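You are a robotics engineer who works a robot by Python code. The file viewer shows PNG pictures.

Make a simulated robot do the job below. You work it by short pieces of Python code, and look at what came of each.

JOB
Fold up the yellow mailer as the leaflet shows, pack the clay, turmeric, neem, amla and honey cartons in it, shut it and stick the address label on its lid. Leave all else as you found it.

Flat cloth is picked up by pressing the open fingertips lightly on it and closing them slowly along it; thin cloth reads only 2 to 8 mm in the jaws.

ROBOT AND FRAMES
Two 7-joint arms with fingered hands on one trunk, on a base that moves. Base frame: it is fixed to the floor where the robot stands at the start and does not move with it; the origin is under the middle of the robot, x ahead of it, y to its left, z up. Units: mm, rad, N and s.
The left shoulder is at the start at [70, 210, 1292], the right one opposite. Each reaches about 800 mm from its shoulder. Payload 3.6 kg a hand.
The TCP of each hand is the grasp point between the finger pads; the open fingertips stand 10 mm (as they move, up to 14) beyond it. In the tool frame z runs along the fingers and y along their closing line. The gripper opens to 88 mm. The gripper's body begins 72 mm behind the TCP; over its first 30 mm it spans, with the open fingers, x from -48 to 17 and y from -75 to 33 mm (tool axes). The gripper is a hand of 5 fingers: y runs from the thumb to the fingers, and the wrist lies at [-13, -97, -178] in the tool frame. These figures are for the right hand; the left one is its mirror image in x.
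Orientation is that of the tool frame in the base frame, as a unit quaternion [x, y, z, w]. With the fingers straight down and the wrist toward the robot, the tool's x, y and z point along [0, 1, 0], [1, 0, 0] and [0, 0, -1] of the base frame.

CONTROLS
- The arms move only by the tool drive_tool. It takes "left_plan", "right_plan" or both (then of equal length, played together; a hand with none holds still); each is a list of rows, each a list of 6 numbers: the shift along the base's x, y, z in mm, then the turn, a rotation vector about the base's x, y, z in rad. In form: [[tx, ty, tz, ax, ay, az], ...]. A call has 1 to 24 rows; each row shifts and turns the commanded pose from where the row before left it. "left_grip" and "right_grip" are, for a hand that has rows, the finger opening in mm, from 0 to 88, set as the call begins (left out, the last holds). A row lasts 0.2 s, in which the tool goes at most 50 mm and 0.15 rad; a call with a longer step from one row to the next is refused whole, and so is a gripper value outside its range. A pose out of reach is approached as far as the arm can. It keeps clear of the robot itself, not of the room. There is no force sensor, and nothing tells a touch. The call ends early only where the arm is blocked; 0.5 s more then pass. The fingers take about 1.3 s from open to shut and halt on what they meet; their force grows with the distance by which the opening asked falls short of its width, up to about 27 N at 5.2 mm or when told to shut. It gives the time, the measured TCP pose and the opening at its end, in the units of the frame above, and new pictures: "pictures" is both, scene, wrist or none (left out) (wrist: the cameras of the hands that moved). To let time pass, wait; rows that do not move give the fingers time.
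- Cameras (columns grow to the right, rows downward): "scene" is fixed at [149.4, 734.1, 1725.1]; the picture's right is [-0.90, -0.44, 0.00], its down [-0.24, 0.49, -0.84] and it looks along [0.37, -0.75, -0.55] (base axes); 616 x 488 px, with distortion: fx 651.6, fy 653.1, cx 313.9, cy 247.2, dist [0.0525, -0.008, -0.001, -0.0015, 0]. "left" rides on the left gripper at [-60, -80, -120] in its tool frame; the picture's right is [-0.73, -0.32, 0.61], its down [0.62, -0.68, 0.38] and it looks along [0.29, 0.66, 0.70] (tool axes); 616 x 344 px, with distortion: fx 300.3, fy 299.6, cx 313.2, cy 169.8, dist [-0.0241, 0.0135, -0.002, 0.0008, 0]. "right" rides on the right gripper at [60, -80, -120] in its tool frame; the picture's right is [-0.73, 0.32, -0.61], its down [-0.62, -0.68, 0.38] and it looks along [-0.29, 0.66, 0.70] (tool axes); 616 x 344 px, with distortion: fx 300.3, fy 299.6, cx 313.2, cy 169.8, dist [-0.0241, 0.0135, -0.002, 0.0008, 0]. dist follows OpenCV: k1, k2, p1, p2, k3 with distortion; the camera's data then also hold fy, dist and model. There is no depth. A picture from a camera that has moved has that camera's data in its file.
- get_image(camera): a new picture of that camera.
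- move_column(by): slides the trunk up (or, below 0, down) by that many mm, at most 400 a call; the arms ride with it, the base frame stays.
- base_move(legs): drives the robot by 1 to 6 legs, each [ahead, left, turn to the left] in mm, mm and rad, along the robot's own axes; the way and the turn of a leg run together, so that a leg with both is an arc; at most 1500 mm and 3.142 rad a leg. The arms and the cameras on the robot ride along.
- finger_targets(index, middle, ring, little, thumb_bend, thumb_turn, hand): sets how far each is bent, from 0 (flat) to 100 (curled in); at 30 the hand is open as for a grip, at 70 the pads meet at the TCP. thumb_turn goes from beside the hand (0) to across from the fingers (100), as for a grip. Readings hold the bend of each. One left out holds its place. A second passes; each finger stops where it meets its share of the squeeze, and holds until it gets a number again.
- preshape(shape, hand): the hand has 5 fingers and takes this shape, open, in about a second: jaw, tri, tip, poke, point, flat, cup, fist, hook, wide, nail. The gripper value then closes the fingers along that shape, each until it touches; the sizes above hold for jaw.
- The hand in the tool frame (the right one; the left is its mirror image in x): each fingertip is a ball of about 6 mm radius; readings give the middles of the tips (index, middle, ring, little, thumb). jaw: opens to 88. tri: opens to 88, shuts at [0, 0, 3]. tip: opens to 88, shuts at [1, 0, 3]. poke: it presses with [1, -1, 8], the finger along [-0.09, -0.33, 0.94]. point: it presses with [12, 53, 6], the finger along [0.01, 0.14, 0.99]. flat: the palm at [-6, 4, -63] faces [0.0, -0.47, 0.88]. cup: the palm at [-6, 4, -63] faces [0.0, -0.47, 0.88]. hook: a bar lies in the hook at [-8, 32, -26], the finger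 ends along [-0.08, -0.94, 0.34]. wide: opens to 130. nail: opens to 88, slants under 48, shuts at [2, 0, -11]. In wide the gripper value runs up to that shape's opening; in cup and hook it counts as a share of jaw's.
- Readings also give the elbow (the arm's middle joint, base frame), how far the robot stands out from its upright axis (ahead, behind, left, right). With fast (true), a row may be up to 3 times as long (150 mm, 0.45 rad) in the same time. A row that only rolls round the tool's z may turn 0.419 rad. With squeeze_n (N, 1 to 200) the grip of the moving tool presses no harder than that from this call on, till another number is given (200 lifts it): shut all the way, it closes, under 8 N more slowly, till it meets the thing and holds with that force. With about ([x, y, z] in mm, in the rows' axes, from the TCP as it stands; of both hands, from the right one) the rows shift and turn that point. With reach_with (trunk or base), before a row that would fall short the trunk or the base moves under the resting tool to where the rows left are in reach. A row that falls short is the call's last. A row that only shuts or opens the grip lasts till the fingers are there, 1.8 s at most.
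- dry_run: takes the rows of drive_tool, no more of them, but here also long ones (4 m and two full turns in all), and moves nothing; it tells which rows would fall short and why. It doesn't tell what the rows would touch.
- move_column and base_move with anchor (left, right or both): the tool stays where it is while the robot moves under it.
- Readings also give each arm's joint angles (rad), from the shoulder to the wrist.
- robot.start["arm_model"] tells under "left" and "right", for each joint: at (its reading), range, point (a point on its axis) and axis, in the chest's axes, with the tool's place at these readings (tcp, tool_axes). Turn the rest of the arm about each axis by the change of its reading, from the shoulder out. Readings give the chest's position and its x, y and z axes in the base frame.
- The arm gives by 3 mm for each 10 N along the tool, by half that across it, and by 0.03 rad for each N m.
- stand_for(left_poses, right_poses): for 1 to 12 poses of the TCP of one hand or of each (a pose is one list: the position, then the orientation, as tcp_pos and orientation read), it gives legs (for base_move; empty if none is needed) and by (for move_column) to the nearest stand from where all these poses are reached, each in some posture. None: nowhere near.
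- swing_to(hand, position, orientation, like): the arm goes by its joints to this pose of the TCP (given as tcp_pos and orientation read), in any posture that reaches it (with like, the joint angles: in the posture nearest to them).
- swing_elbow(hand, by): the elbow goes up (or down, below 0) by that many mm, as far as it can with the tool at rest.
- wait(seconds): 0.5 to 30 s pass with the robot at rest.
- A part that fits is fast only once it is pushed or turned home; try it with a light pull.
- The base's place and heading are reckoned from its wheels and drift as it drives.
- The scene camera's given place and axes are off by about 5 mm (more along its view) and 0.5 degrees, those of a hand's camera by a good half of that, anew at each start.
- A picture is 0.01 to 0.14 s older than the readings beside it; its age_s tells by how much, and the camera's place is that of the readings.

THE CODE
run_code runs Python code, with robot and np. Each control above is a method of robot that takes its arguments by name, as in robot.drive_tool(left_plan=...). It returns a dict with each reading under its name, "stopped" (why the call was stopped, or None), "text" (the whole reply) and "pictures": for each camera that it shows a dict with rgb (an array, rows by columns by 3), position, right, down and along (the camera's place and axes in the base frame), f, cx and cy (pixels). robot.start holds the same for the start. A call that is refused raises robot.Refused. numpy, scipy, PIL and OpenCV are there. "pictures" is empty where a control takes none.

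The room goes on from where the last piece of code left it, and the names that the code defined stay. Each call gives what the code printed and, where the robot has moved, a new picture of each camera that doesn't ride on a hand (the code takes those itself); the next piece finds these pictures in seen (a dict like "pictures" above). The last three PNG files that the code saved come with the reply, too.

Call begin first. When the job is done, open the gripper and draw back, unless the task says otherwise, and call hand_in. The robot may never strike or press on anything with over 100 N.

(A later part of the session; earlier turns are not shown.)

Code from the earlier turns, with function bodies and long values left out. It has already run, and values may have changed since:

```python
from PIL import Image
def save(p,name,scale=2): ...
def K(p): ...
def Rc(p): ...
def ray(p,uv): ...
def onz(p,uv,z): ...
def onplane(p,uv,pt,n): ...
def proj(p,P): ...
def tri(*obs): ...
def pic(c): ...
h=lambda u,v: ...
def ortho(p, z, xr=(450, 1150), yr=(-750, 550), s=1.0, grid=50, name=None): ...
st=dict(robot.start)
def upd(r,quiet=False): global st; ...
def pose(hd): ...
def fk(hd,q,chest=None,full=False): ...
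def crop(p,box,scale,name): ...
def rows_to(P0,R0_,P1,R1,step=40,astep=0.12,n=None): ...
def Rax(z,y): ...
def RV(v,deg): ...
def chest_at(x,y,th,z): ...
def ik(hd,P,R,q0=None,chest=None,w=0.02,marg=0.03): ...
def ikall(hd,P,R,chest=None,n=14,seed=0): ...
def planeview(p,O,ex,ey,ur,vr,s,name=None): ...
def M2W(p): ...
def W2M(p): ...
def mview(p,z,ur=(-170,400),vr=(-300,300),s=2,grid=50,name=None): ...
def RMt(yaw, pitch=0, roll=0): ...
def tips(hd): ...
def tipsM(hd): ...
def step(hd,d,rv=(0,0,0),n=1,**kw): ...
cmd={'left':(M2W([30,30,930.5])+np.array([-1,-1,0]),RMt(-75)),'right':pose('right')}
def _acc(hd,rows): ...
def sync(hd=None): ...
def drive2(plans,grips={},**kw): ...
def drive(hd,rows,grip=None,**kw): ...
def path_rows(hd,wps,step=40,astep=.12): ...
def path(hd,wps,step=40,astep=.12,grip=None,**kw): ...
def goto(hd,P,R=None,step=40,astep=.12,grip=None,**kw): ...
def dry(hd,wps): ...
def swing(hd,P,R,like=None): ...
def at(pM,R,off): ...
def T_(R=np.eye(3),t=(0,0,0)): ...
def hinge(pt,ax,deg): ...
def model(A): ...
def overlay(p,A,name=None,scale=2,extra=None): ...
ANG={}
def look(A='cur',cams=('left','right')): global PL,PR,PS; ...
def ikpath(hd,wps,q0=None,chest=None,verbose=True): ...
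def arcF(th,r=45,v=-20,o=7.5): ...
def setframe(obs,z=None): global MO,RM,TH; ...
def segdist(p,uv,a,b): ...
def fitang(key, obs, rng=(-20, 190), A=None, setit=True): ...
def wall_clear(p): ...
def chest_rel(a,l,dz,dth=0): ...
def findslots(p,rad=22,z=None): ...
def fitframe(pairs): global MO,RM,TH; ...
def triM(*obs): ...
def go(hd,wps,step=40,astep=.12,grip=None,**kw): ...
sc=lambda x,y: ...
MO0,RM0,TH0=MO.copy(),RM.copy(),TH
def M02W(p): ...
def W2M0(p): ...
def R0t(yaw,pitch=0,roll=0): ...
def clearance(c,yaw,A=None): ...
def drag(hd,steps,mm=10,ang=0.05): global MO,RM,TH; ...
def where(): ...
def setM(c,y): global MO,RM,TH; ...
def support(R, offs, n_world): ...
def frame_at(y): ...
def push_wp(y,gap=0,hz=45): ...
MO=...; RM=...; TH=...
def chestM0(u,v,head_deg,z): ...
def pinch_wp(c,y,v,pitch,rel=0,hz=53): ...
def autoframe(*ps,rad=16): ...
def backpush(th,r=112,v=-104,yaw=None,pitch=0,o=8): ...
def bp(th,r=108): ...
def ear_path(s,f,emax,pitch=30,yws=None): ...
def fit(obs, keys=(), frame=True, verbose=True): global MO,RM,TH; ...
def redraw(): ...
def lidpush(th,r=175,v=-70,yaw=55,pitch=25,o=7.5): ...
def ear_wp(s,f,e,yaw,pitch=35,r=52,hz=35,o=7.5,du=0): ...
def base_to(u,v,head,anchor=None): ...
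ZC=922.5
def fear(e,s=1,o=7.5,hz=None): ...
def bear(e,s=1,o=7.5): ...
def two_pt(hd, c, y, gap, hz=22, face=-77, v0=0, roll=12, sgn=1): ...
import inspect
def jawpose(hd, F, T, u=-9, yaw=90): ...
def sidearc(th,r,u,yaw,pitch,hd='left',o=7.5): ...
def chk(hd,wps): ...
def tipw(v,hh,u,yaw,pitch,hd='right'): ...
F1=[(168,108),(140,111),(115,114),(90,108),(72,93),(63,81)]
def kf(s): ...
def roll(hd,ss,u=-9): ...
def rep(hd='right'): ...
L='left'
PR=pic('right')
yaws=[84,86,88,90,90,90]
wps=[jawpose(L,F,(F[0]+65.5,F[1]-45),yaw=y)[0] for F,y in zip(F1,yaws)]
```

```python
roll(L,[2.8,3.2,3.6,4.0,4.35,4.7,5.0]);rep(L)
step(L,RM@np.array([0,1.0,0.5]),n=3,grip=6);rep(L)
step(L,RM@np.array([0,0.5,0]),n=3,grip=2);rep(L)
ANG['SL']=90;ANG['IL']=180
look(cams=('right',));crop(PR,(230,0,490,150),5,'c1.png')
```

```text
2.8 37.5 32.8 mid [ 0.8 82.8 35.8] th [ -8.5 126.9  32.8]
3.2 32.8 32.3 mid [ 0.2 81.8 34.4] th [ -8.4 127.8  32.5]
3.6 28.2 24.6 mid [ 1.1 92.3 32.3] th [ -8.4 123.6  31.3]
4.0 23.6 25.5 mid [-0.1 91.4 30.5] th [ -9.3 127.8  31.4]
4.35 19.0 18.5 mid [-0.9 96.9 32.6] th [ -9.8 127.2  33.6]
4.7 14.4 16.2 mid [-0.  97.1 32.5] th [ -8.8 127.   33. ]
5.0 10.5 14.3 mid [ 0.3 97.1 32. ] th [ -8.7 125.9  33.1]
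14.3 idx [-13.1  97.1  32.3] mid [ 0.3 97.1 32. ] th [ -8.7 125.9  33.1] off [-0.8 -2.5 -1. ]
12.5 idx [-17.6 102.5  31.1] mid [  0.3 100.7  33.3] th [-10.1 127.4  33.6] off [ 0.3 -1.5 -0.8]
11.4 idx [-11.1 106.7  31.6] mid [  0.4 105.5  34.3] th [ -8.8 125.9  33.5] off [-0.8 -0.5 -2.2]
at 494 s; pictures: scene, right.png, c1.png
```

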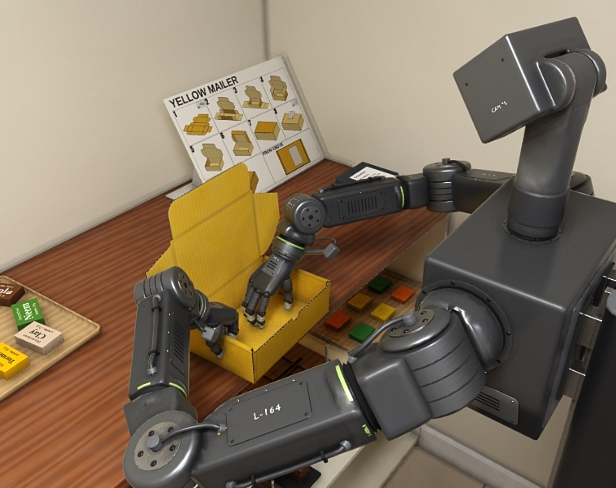

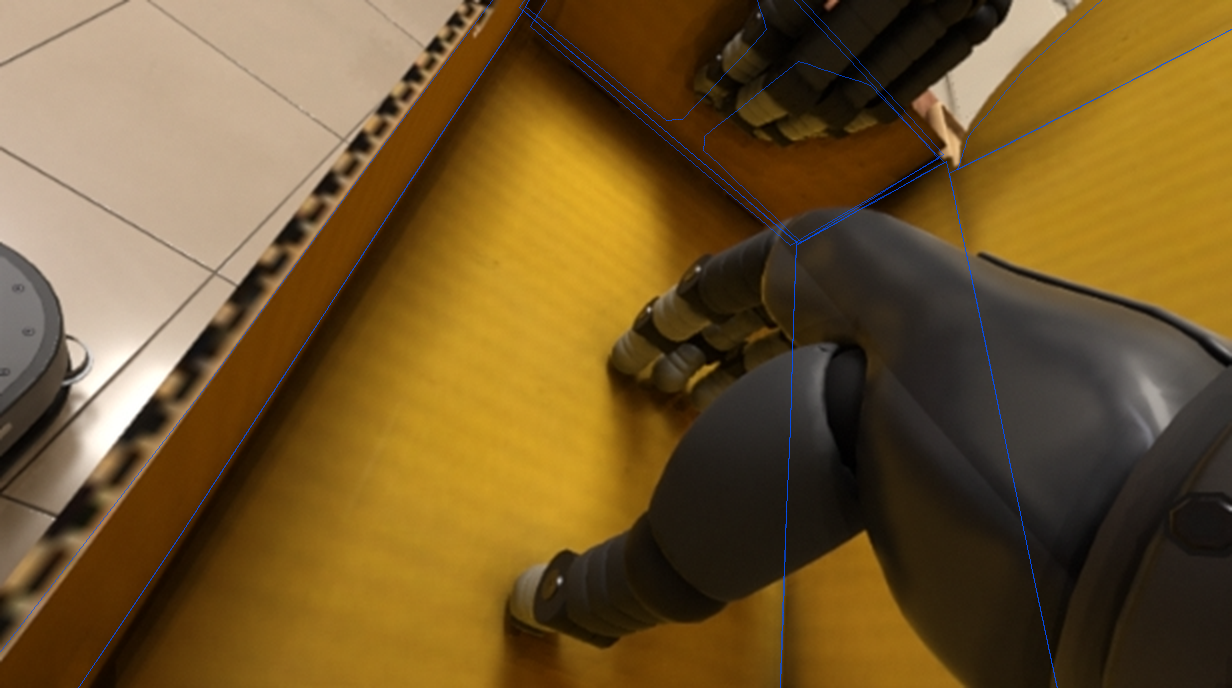

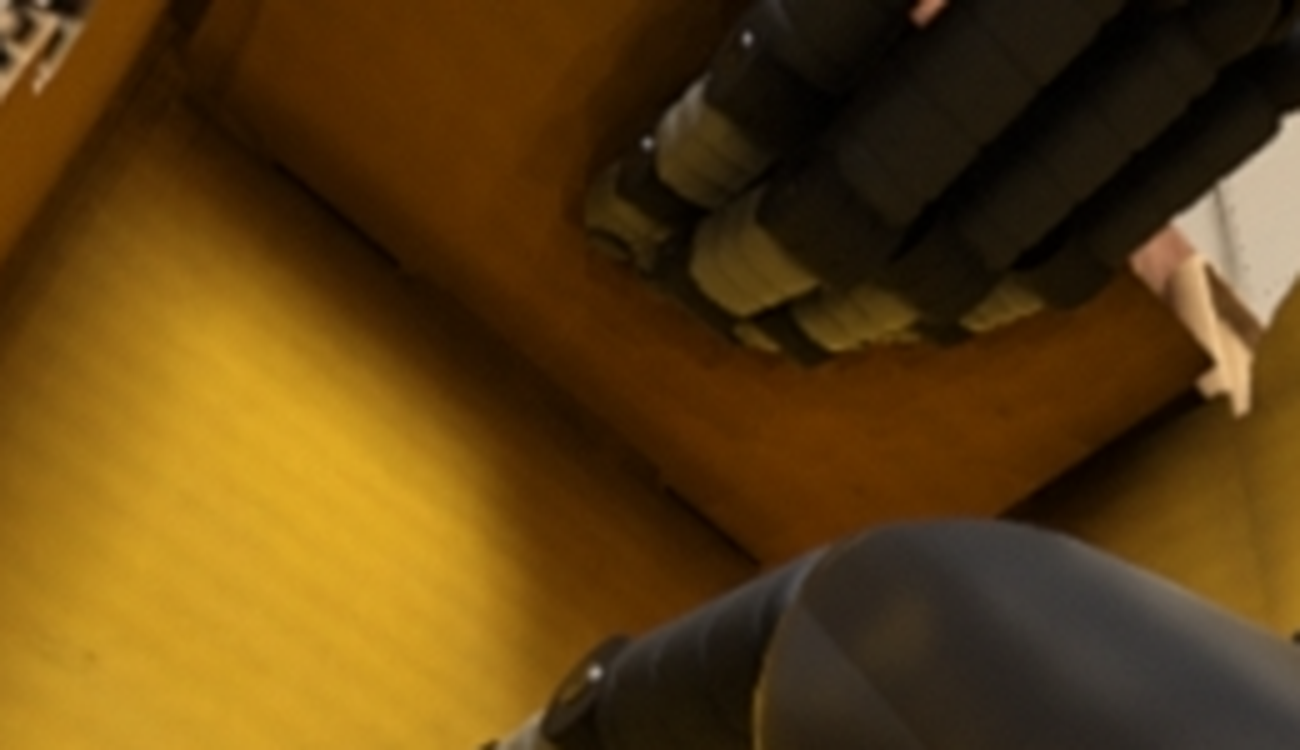

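```python
step(L,RM@np.array([0,1.0,0]),n=5,grip=0);rep(L)
look(cams=('right',))
im=np.clip((PR['rgb'][0:150,230:490]/255.)**0.55*255,0,255).astype('uint8');Image.fromarray(im).resize((1300,750),Image.LANCZOS).save('c1.png')
```

```text
8.7 idx [-10.4 110.4  32.7] mid [ -0.4 109.   33.6] th [ -8.1 125.9  33.3] off [-0.2 -0.2 -1.9]
at 496 s; pictures: scene, right.png, c1.png
```

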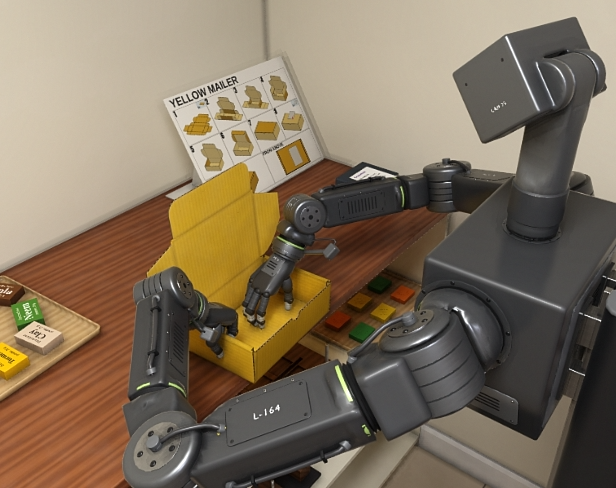

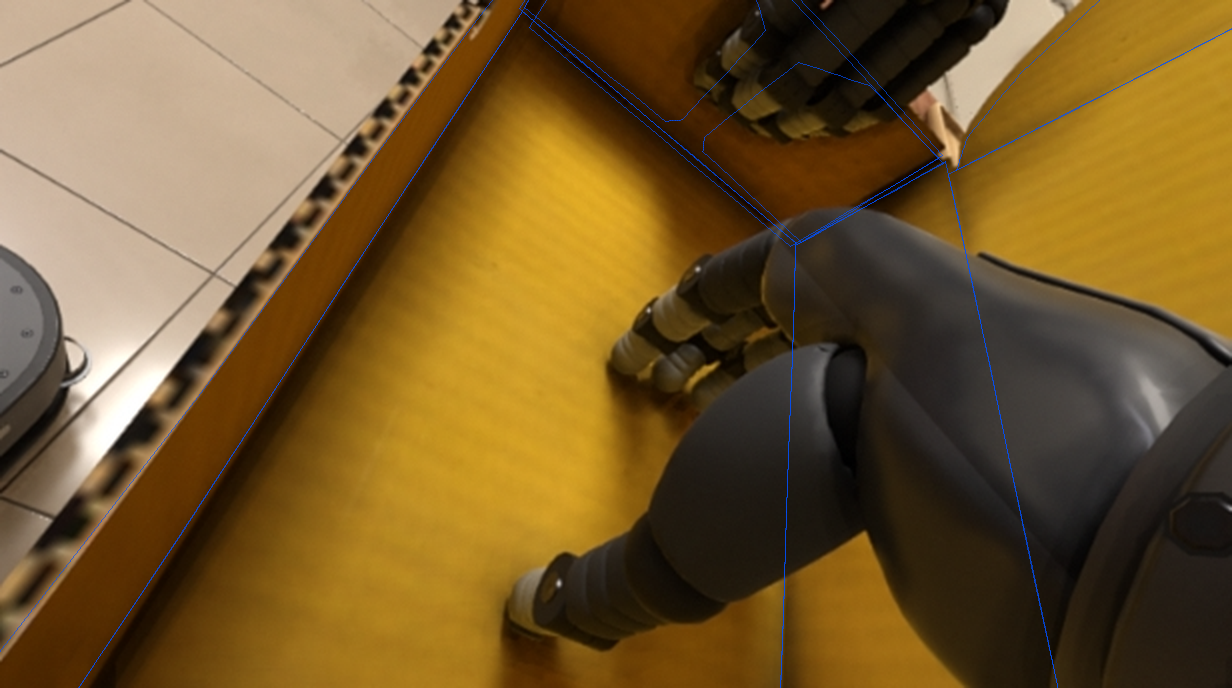

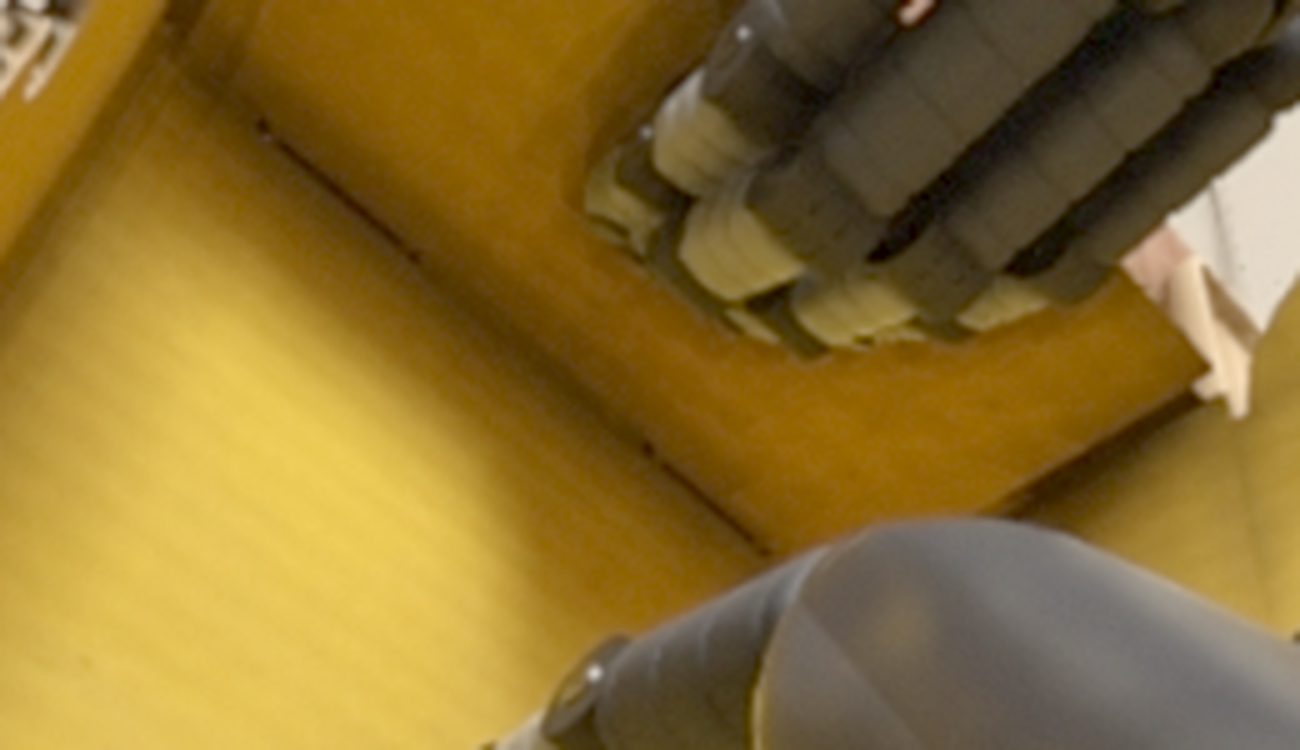

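```python
step(L,[0,0,-5],n=3);rep(L)
step(L,[0,0,2],n=1)
step(L,[0,0,0],n=3,grip=16);rep(L)
step(L,[0,0,0],n=3,grip=44);rep(L)
look(cams=('right','scene'))
im=np.clip((PR['rgb'][0:150,230:490]/255.)**0.55*255,0,255).astype('uint8');Image.fromarray(im).resize((1300,750),Image.LANCZOS).save('c1.png')
```

```text
8.5 idx [-13.1 109.8  31. ] mid [ -1.7 108.6  32. ] th [ -9.4 125.4  31.7] off [-1.4 -0.7  1.5]
16.5 idx [-14.3 103.7  29.7] mid [ -1.7 104.3  29.7] th [-10.1 131.7  31.1] off [-1.3 -1.1 -0.5]
43.4 idx [-15.5  88.8  29.9] mid [-1.2 88.2 31. ] th [-10.9 144.4  30.3] off [-1.3 -1.2 -0.5]
at 501 s; pictures: scene, right.png, scene.png, c1.png
```

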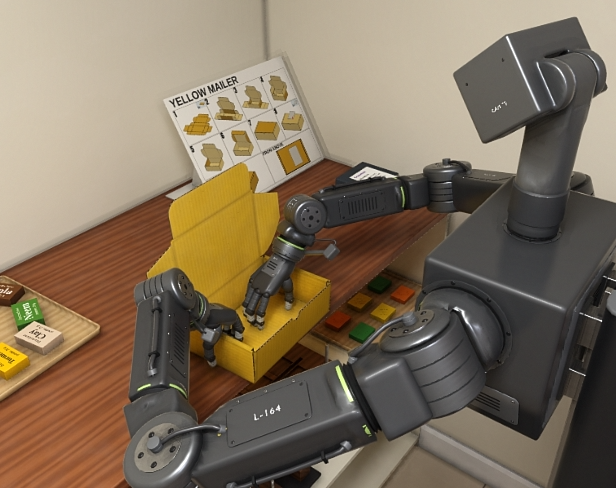

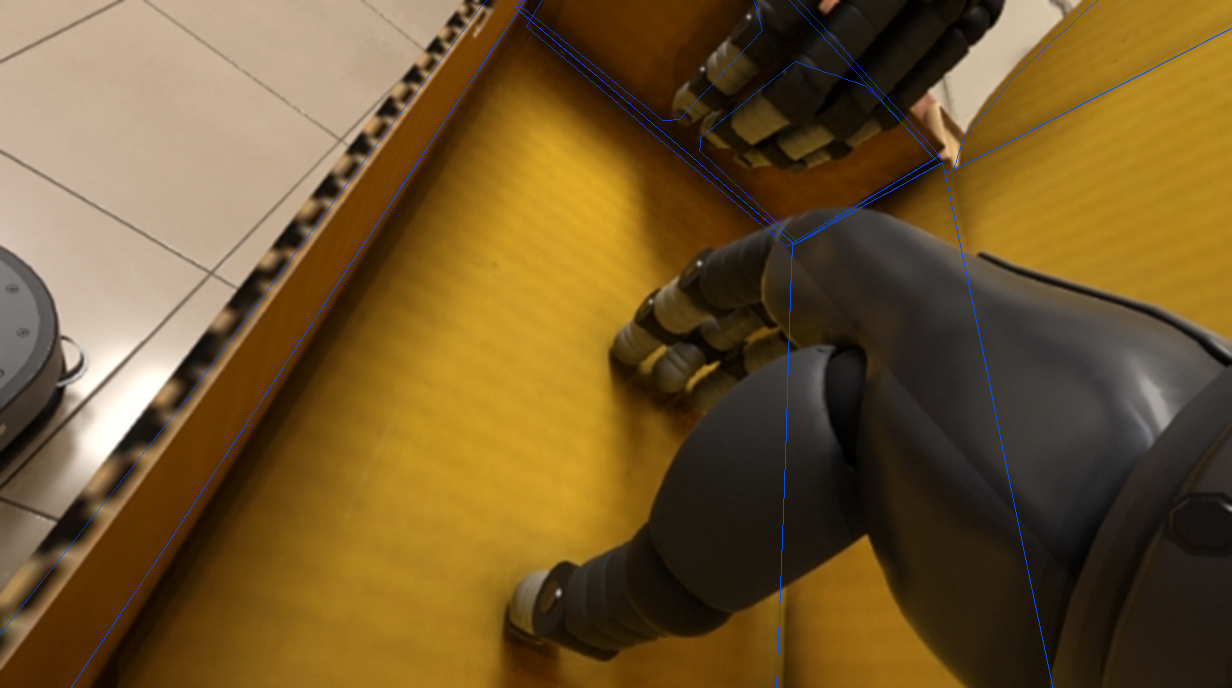

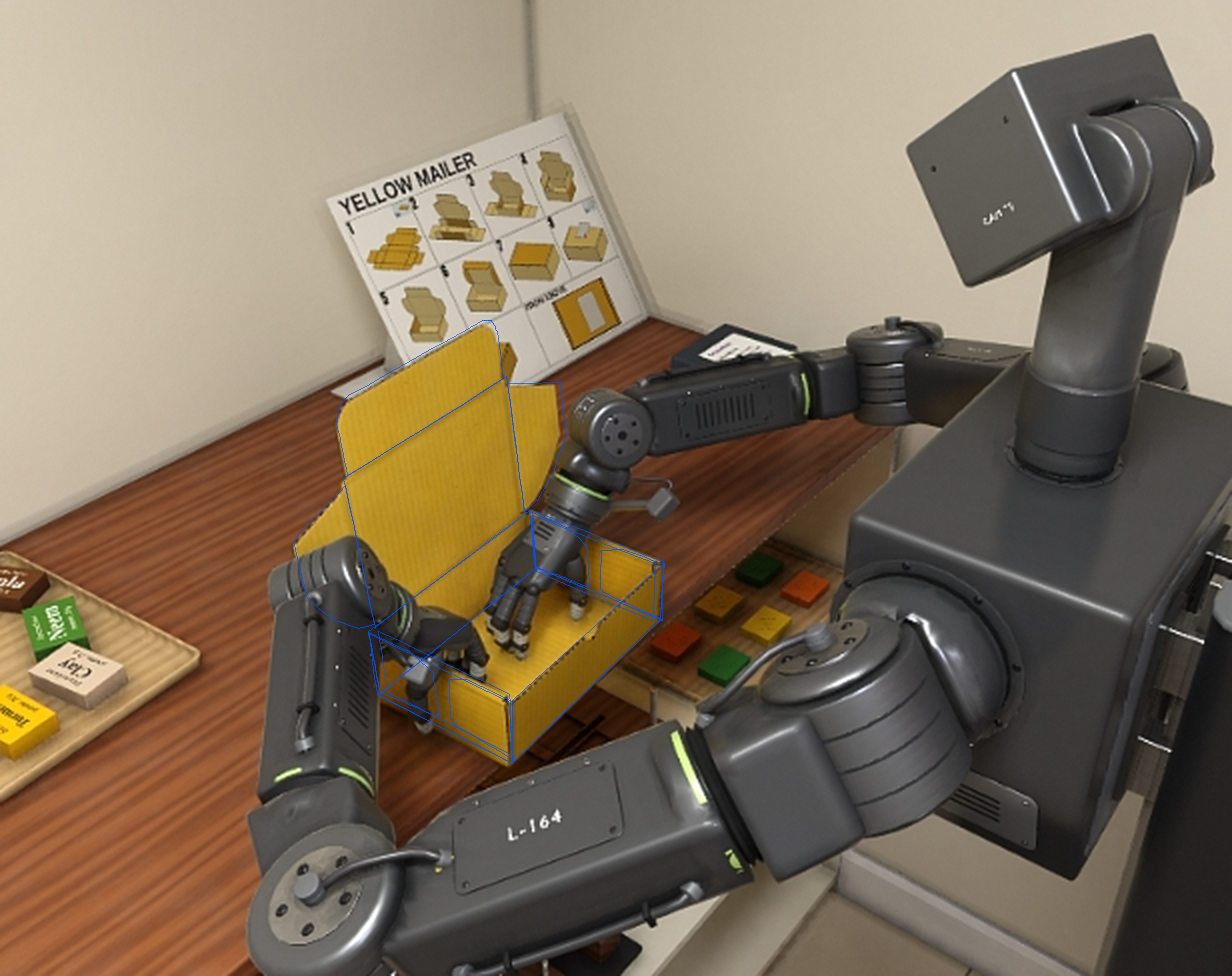

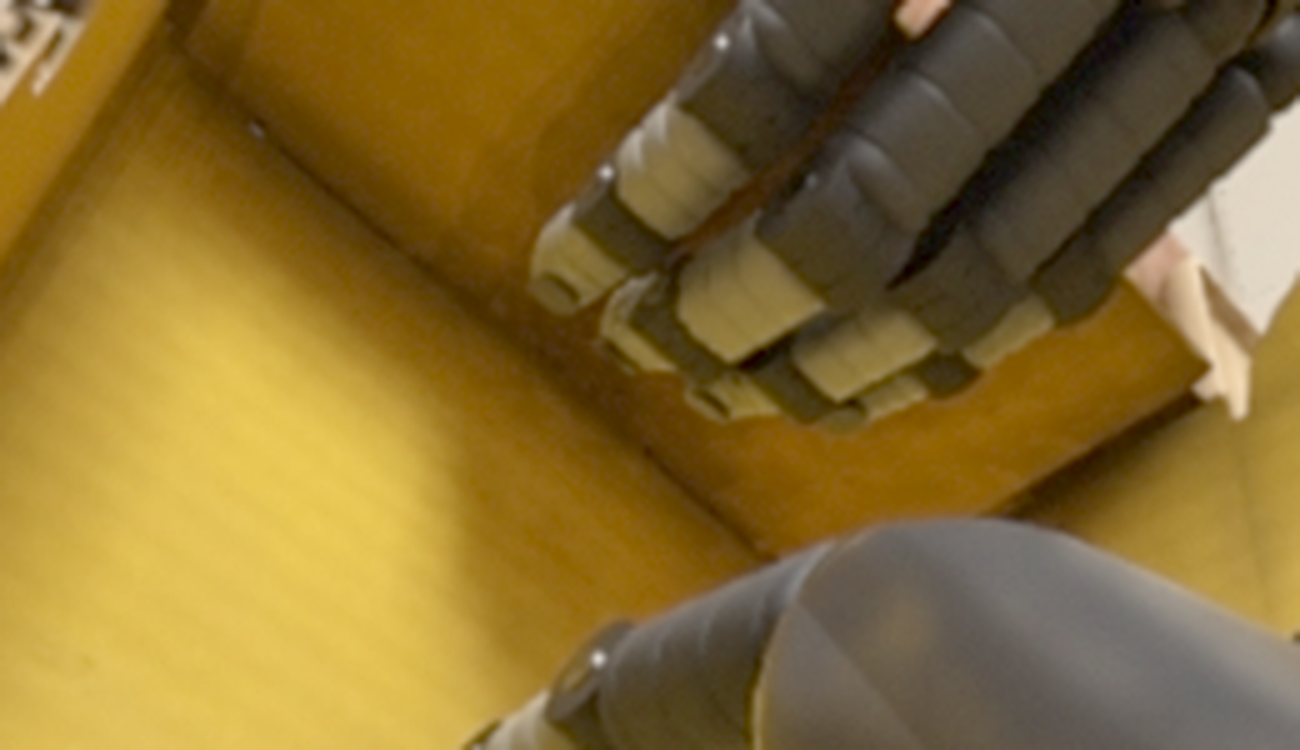

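```python
go('right',[(M2W([-3,-34,960]),RMt(80)),(M2W([-5,-50,1025]),RMt(82)),(M2W([-9,-116,1025]),RMt(90))],step=25)
go('right',[(M2W([-9,-116,ZC+45]),RMt(90))],step=20,grip=44)
go(L,[(M2W([-9,116.5,ZC+45]),RMt(-90))],step=10)
drive2({'left':[[0]*6]*6,'right':[[0]*6]*6},{'left':3,'right':3},squeeze_n=12);rep('left');rep('right')
c0=W2M0(MO)[:2];y0=np.degrees(TH-TH0);c1=np.array([22,36.]);y1=-5.0
rel={k:(W2M(cmd[k][0]),RM.T@cmd[k][1]) for k in('left','right')}
W={k:[] for k in rel}
for s in np.linspace(0,1,9)[1:]:
    setM(c0+(c1-c0)*s,y0+(y1-y0)*s)
    for k in rel:W[k].append((M2W(rel[k][0]+[0,0,1.0]),RM@rel[k][1]))
ok=dry('left',W['left']) and dry('right',W['right'])
rows={k:path_rows(k,W[k],40,.12) for k in rel};print([len(v) for v in rows.values()])
if ok:
    drive2(rows);rep('left');rep('right')
    drive2({'left':[[0,0,-.3,0,0,0]]*5,'right':[[0,0,-.3,0,0,0]]*5},{'left':44,'right':44})
else: setM(c0,y0)
look(cams=('scene',))
```

```text
every row is in reach
every row is in reach
every row is in reach
7.5 idx [-16.1 107.9  43.2] mid [ -0.1 107.1  42.9] th [-10.3 124.5  43.3] off [-1.2 -0.6  0.8]
7.4 idx [ -16.  -106.3   41.3] mid [  -2.5 -106.6   42. ] th [ -11.6 -122.9   42.8] off [-2.3 -0.4 -0.2]
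every row is in reach
every row is in reach
[8, 8]
6.2 idx [-15.3 108.   42.4] mid [ -0.1 107.5  41.3] th [ -9.6 124.7  42.4] off [-0.5 -0.4 -1.1]
7.5 idx [ -13.  -105.7   40.9] mid [   0.1 -105.4   42.1] th [  -9.9 -122.3   42.8] off [ 0.2  0.9 -1.1]
at 515 s; pictures: scene, scene.png
```

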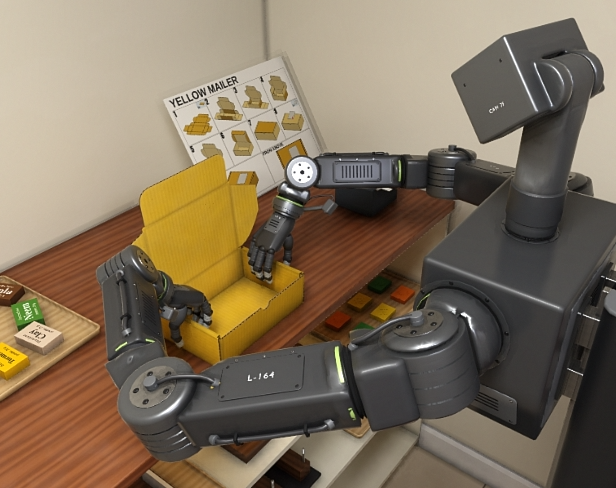

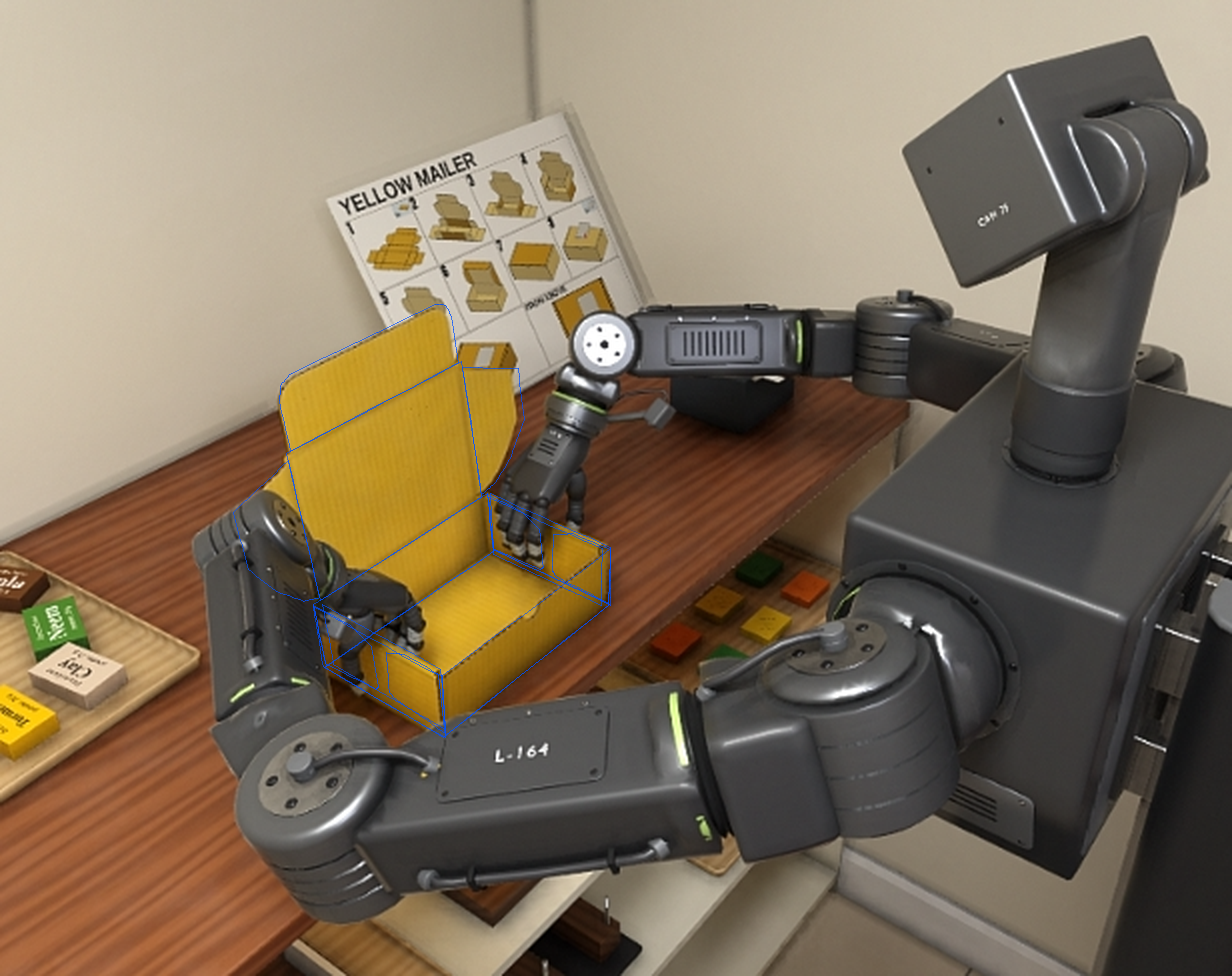

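```python
rows={'left':path_rows('left',[(M2W([-12,117,1030]),RMt(-88)),(M2W([-45,215,1075]),RMt(-65,5))],25,.1),'right':path_rows('right',[(M2W([-12,-116,1030]),RMt(88)),(M2W([-45,-215,1075]),RMt(65,5))],25,.1)}
n=max(len(v) for v in rows.values())
for k in rows: rows[k]=rows[k]+[[0]*6]*(n-len(rows[k]))
drive2(rows)
look(cams=('left','right'))
print(st['stands out'],st['trunk travel left (down, up)'],st['chest position'],st['robot x, y, heading'])
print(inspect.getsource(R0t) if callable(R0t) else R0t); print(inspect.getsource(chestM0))
```

```text
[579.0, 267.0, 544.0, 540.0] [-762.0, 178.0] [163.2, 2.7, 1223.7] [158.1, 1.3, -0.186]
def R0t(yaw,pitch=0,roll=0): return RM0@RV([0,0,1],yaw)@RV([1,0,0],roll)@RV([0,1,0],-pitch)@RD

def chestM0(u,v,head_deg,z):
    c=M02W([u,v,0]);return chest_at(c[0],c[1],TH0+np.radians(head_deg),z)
at 517 s; pictures: scene, left.png, right.png
```

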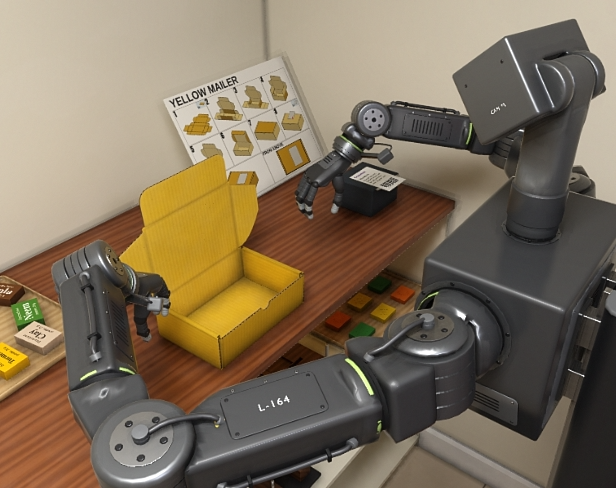

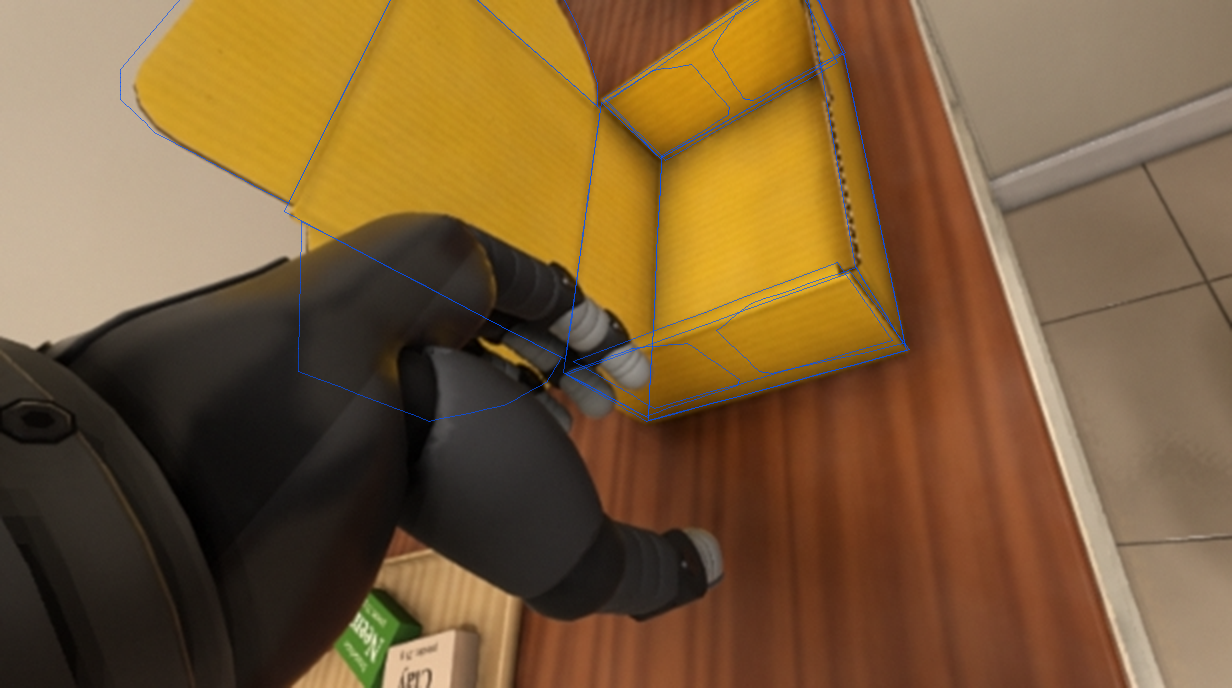

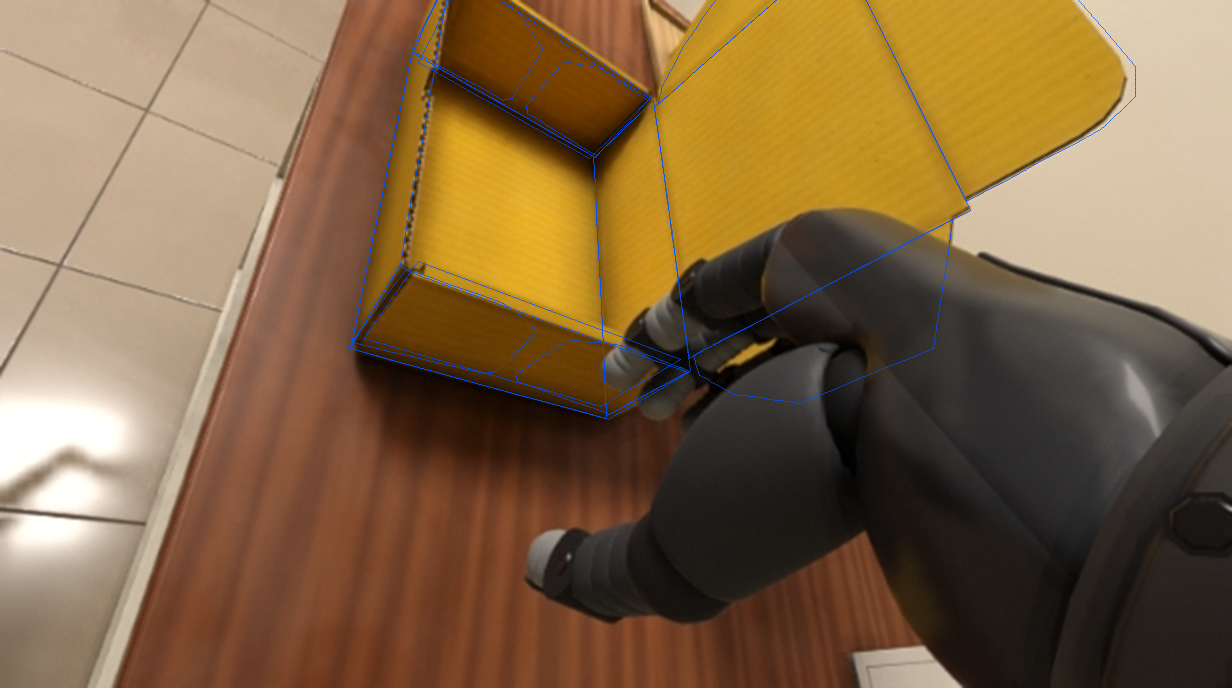

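```python
for n,p in dict(clay=(985,105),neem=(1075,75),amla=(1150,50),turm=(1010,190)).items(): print(n,W2M0([*p,940]).round())
go(L,[(M02W([-10,330,1120]),R0t(-25,5)),(M02W([70,400,1130]),R0t(20,5))],step=35,astep=.1,grip=0)
T1=pic('left');save(T1,'left.png');TS=pic('scene')
print(st['left_joint angles'])
```

```text
clay [268. 255. 940.]
neem [361. 236. 940.]
amla [438. 219. 940.]
turm [283. 343. 940.]
every row is in reach
[1.573, 1.152, -1.349, 1.726, 0.995, -1.379, 0.997]
at 521 s; pictures: scene, left.png
```

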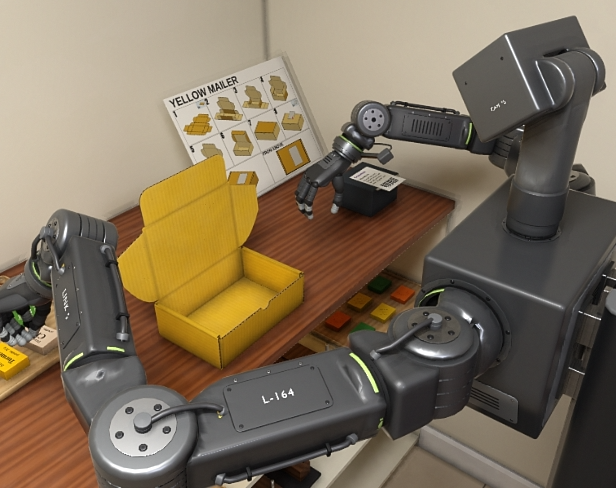

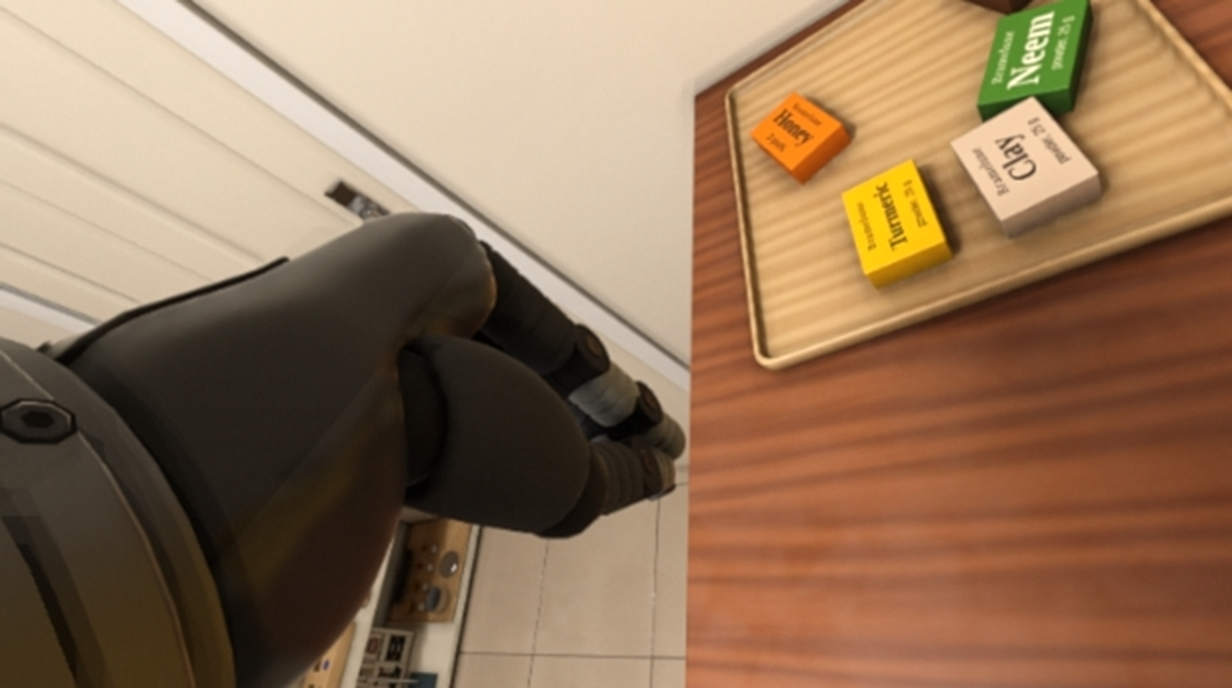

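```python
go('right',[(M2W([-50,-215,1090]),RMt(45,5))])
go(L,[(M02W([20,330,1130]),R0t(0,8))])
base_to(-400,170,-4.3,anchor='right')
print(W2M(pose('right')[0]).round(),st['right_joint angles'],W2M0(pose('left')[0]).round(),st['left_joint angles'])
T2=pic('left');save(T2,'left.png')
look(cams=('right','scene'))
```

```text
every row is in reach
every row is in reach
stand M0 [-399.  172.] -4.1 wall 271
[ -51. -216. 1090.] [1.262, 1.799, -1.18, 2.265, 1.929, -0.901, -0.375] [ 163.  439. 1130.] [1.662, 1.253, -1.449, 2.016, 1.091, -1.227, 0.904]
at 531 s; pictures: scene, left.png, right.png, scene.png
```

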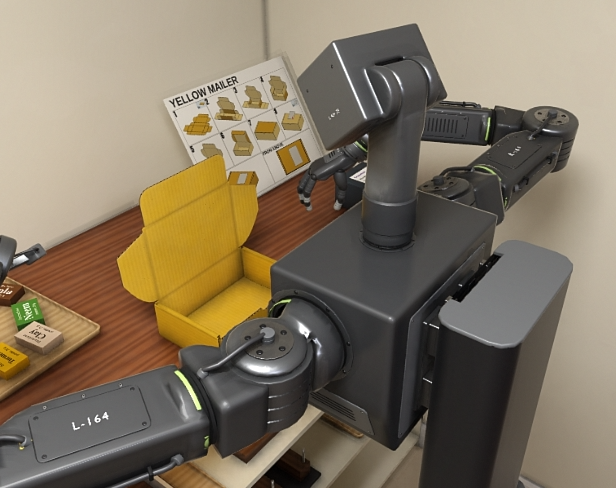

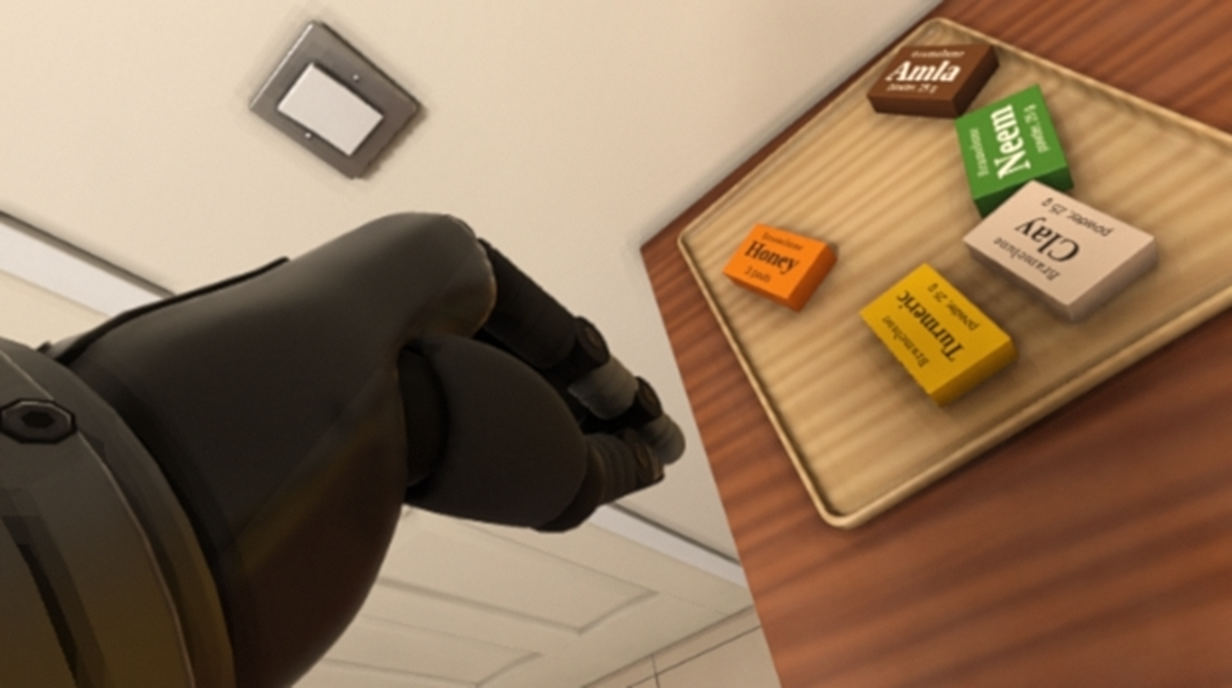

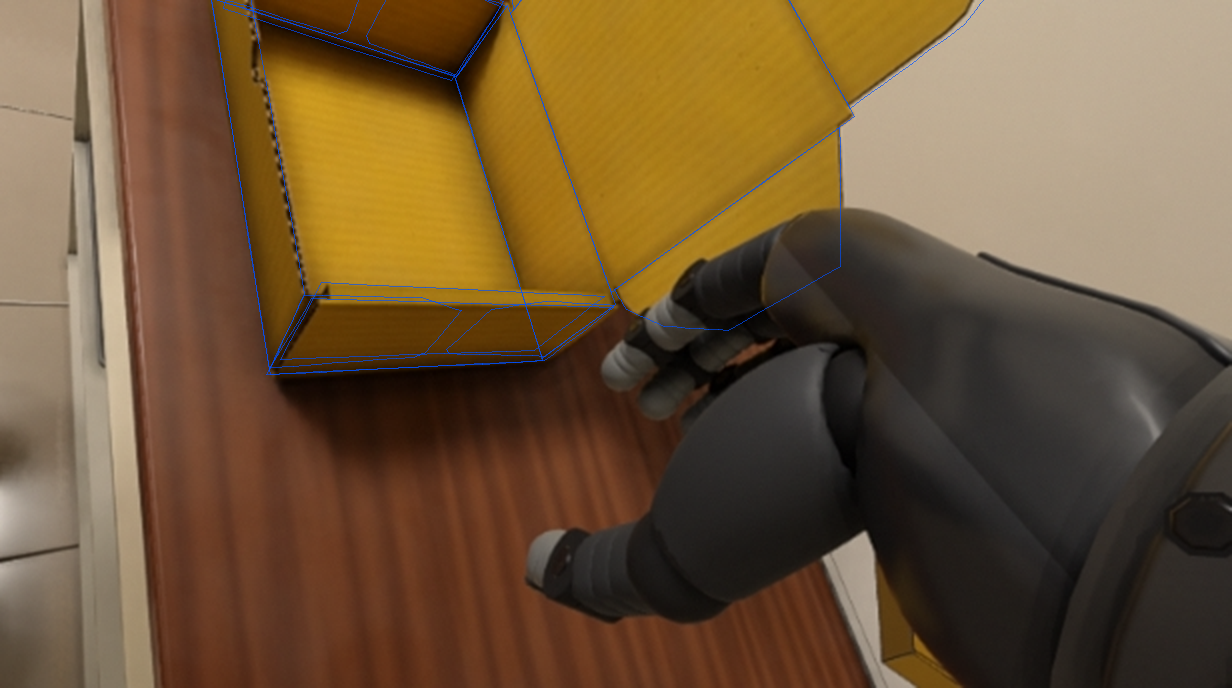

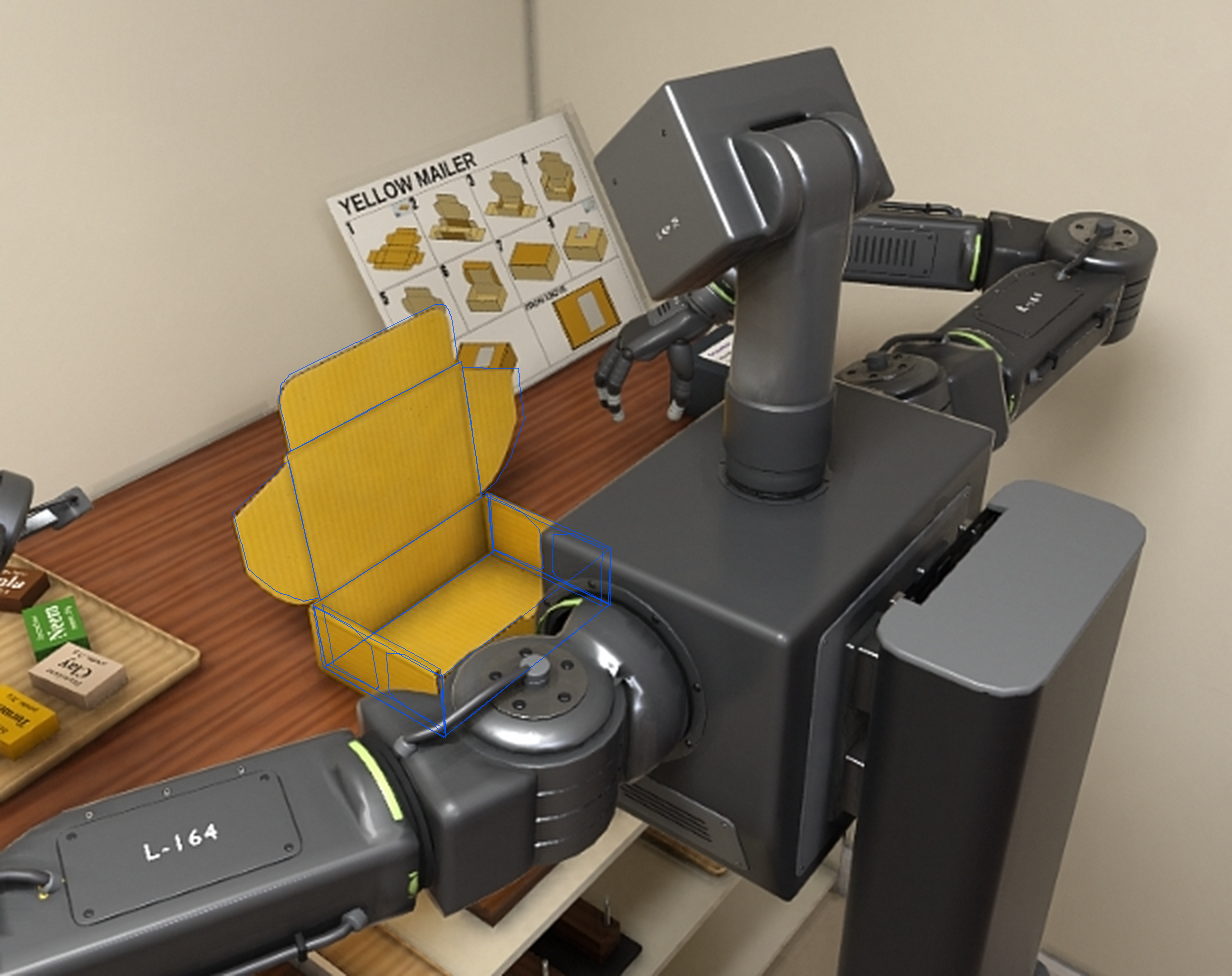

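```python
C1=dict(clay=[(951,143),(1033,97),(1099,172),(1003,224)],turm=[(841,195),(911,159),(948,243),(866,277)],honey=[(750,135),(794,92),(842,126),(795,172)])
C2=dict(clay=[(963,239),(1033,180),(1157,237),(1069,307)],turm=[(860,314),(923,263),(1015,341),(933,396)],honey=[(723,267),(757,222),(827,244),(785,299)],neem=[(955,119),(1037,84),(1067,168),(973,197)],amla=[(868,94),(907,45),(993,42),(951,97)])
def tri2(obs):
    A=np.zeros((3,3));b=np.zeros(3)
    for p,uv in obs:
        c,d=ray(p,h(*uv));M=np.eye(3)-np.outer(d,d);A+=M;b+=M@c
    X=np.linalg.solve(A,b);e=max(np.linalg.norm(np.cross(X-ray(p,h(*uv))[0],ray(p,h(*uv))[1])) for p,uv in obs)
    return X,e
for k in C1:
    print(k,[ (W2M0(tri2([(T1,a),(T2,b)])[0]).round().tolist(),round(tri2([(T1,a),(T2,b)])[1],1)) for a,b in zip(C1[k],C2[k])])
go(L,[(M02W([270,330,1075]),R0t(5,-3))],step=30)
T3=pic('left');save(T3,'left.png');print(st['left_joint angles'])
```

```text
clay [([301.0, 305.0, 951.0], np.float64(0.2)), ([303.0, 261.0, 951.0], np.float64(0.1)), ([235.0, 256.0, 952.0], np.float64(0.5)), ([234.0, 300.0, 947.0], np.float64(0.1))]
turm [([299.0, 371.0, 955.0], np.float64(0.4)), ([306.0, 327.0, 949.0], np.float64(0.3)), ([234.0, 327.0, 950.0], np.float64(0.3)), ([232.0, 371.0, 953.0], np.float64(0.1))]
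honey [([406.0, 421.0, 957.0], np.float64(1.8)), ([429.0, 382.0, 951.0], np.float64(0.2)), ([364.0, 358.0, 951.0], np.float64(0.2)), ([365.0, 401.0, 935.0], np.float64(0.4))]
every row is in reach
[1.621, 0.668, -1.55, 1.391, 1.129, -1.26, 0.949]
at 533 s; pictures: scene, left.png
```

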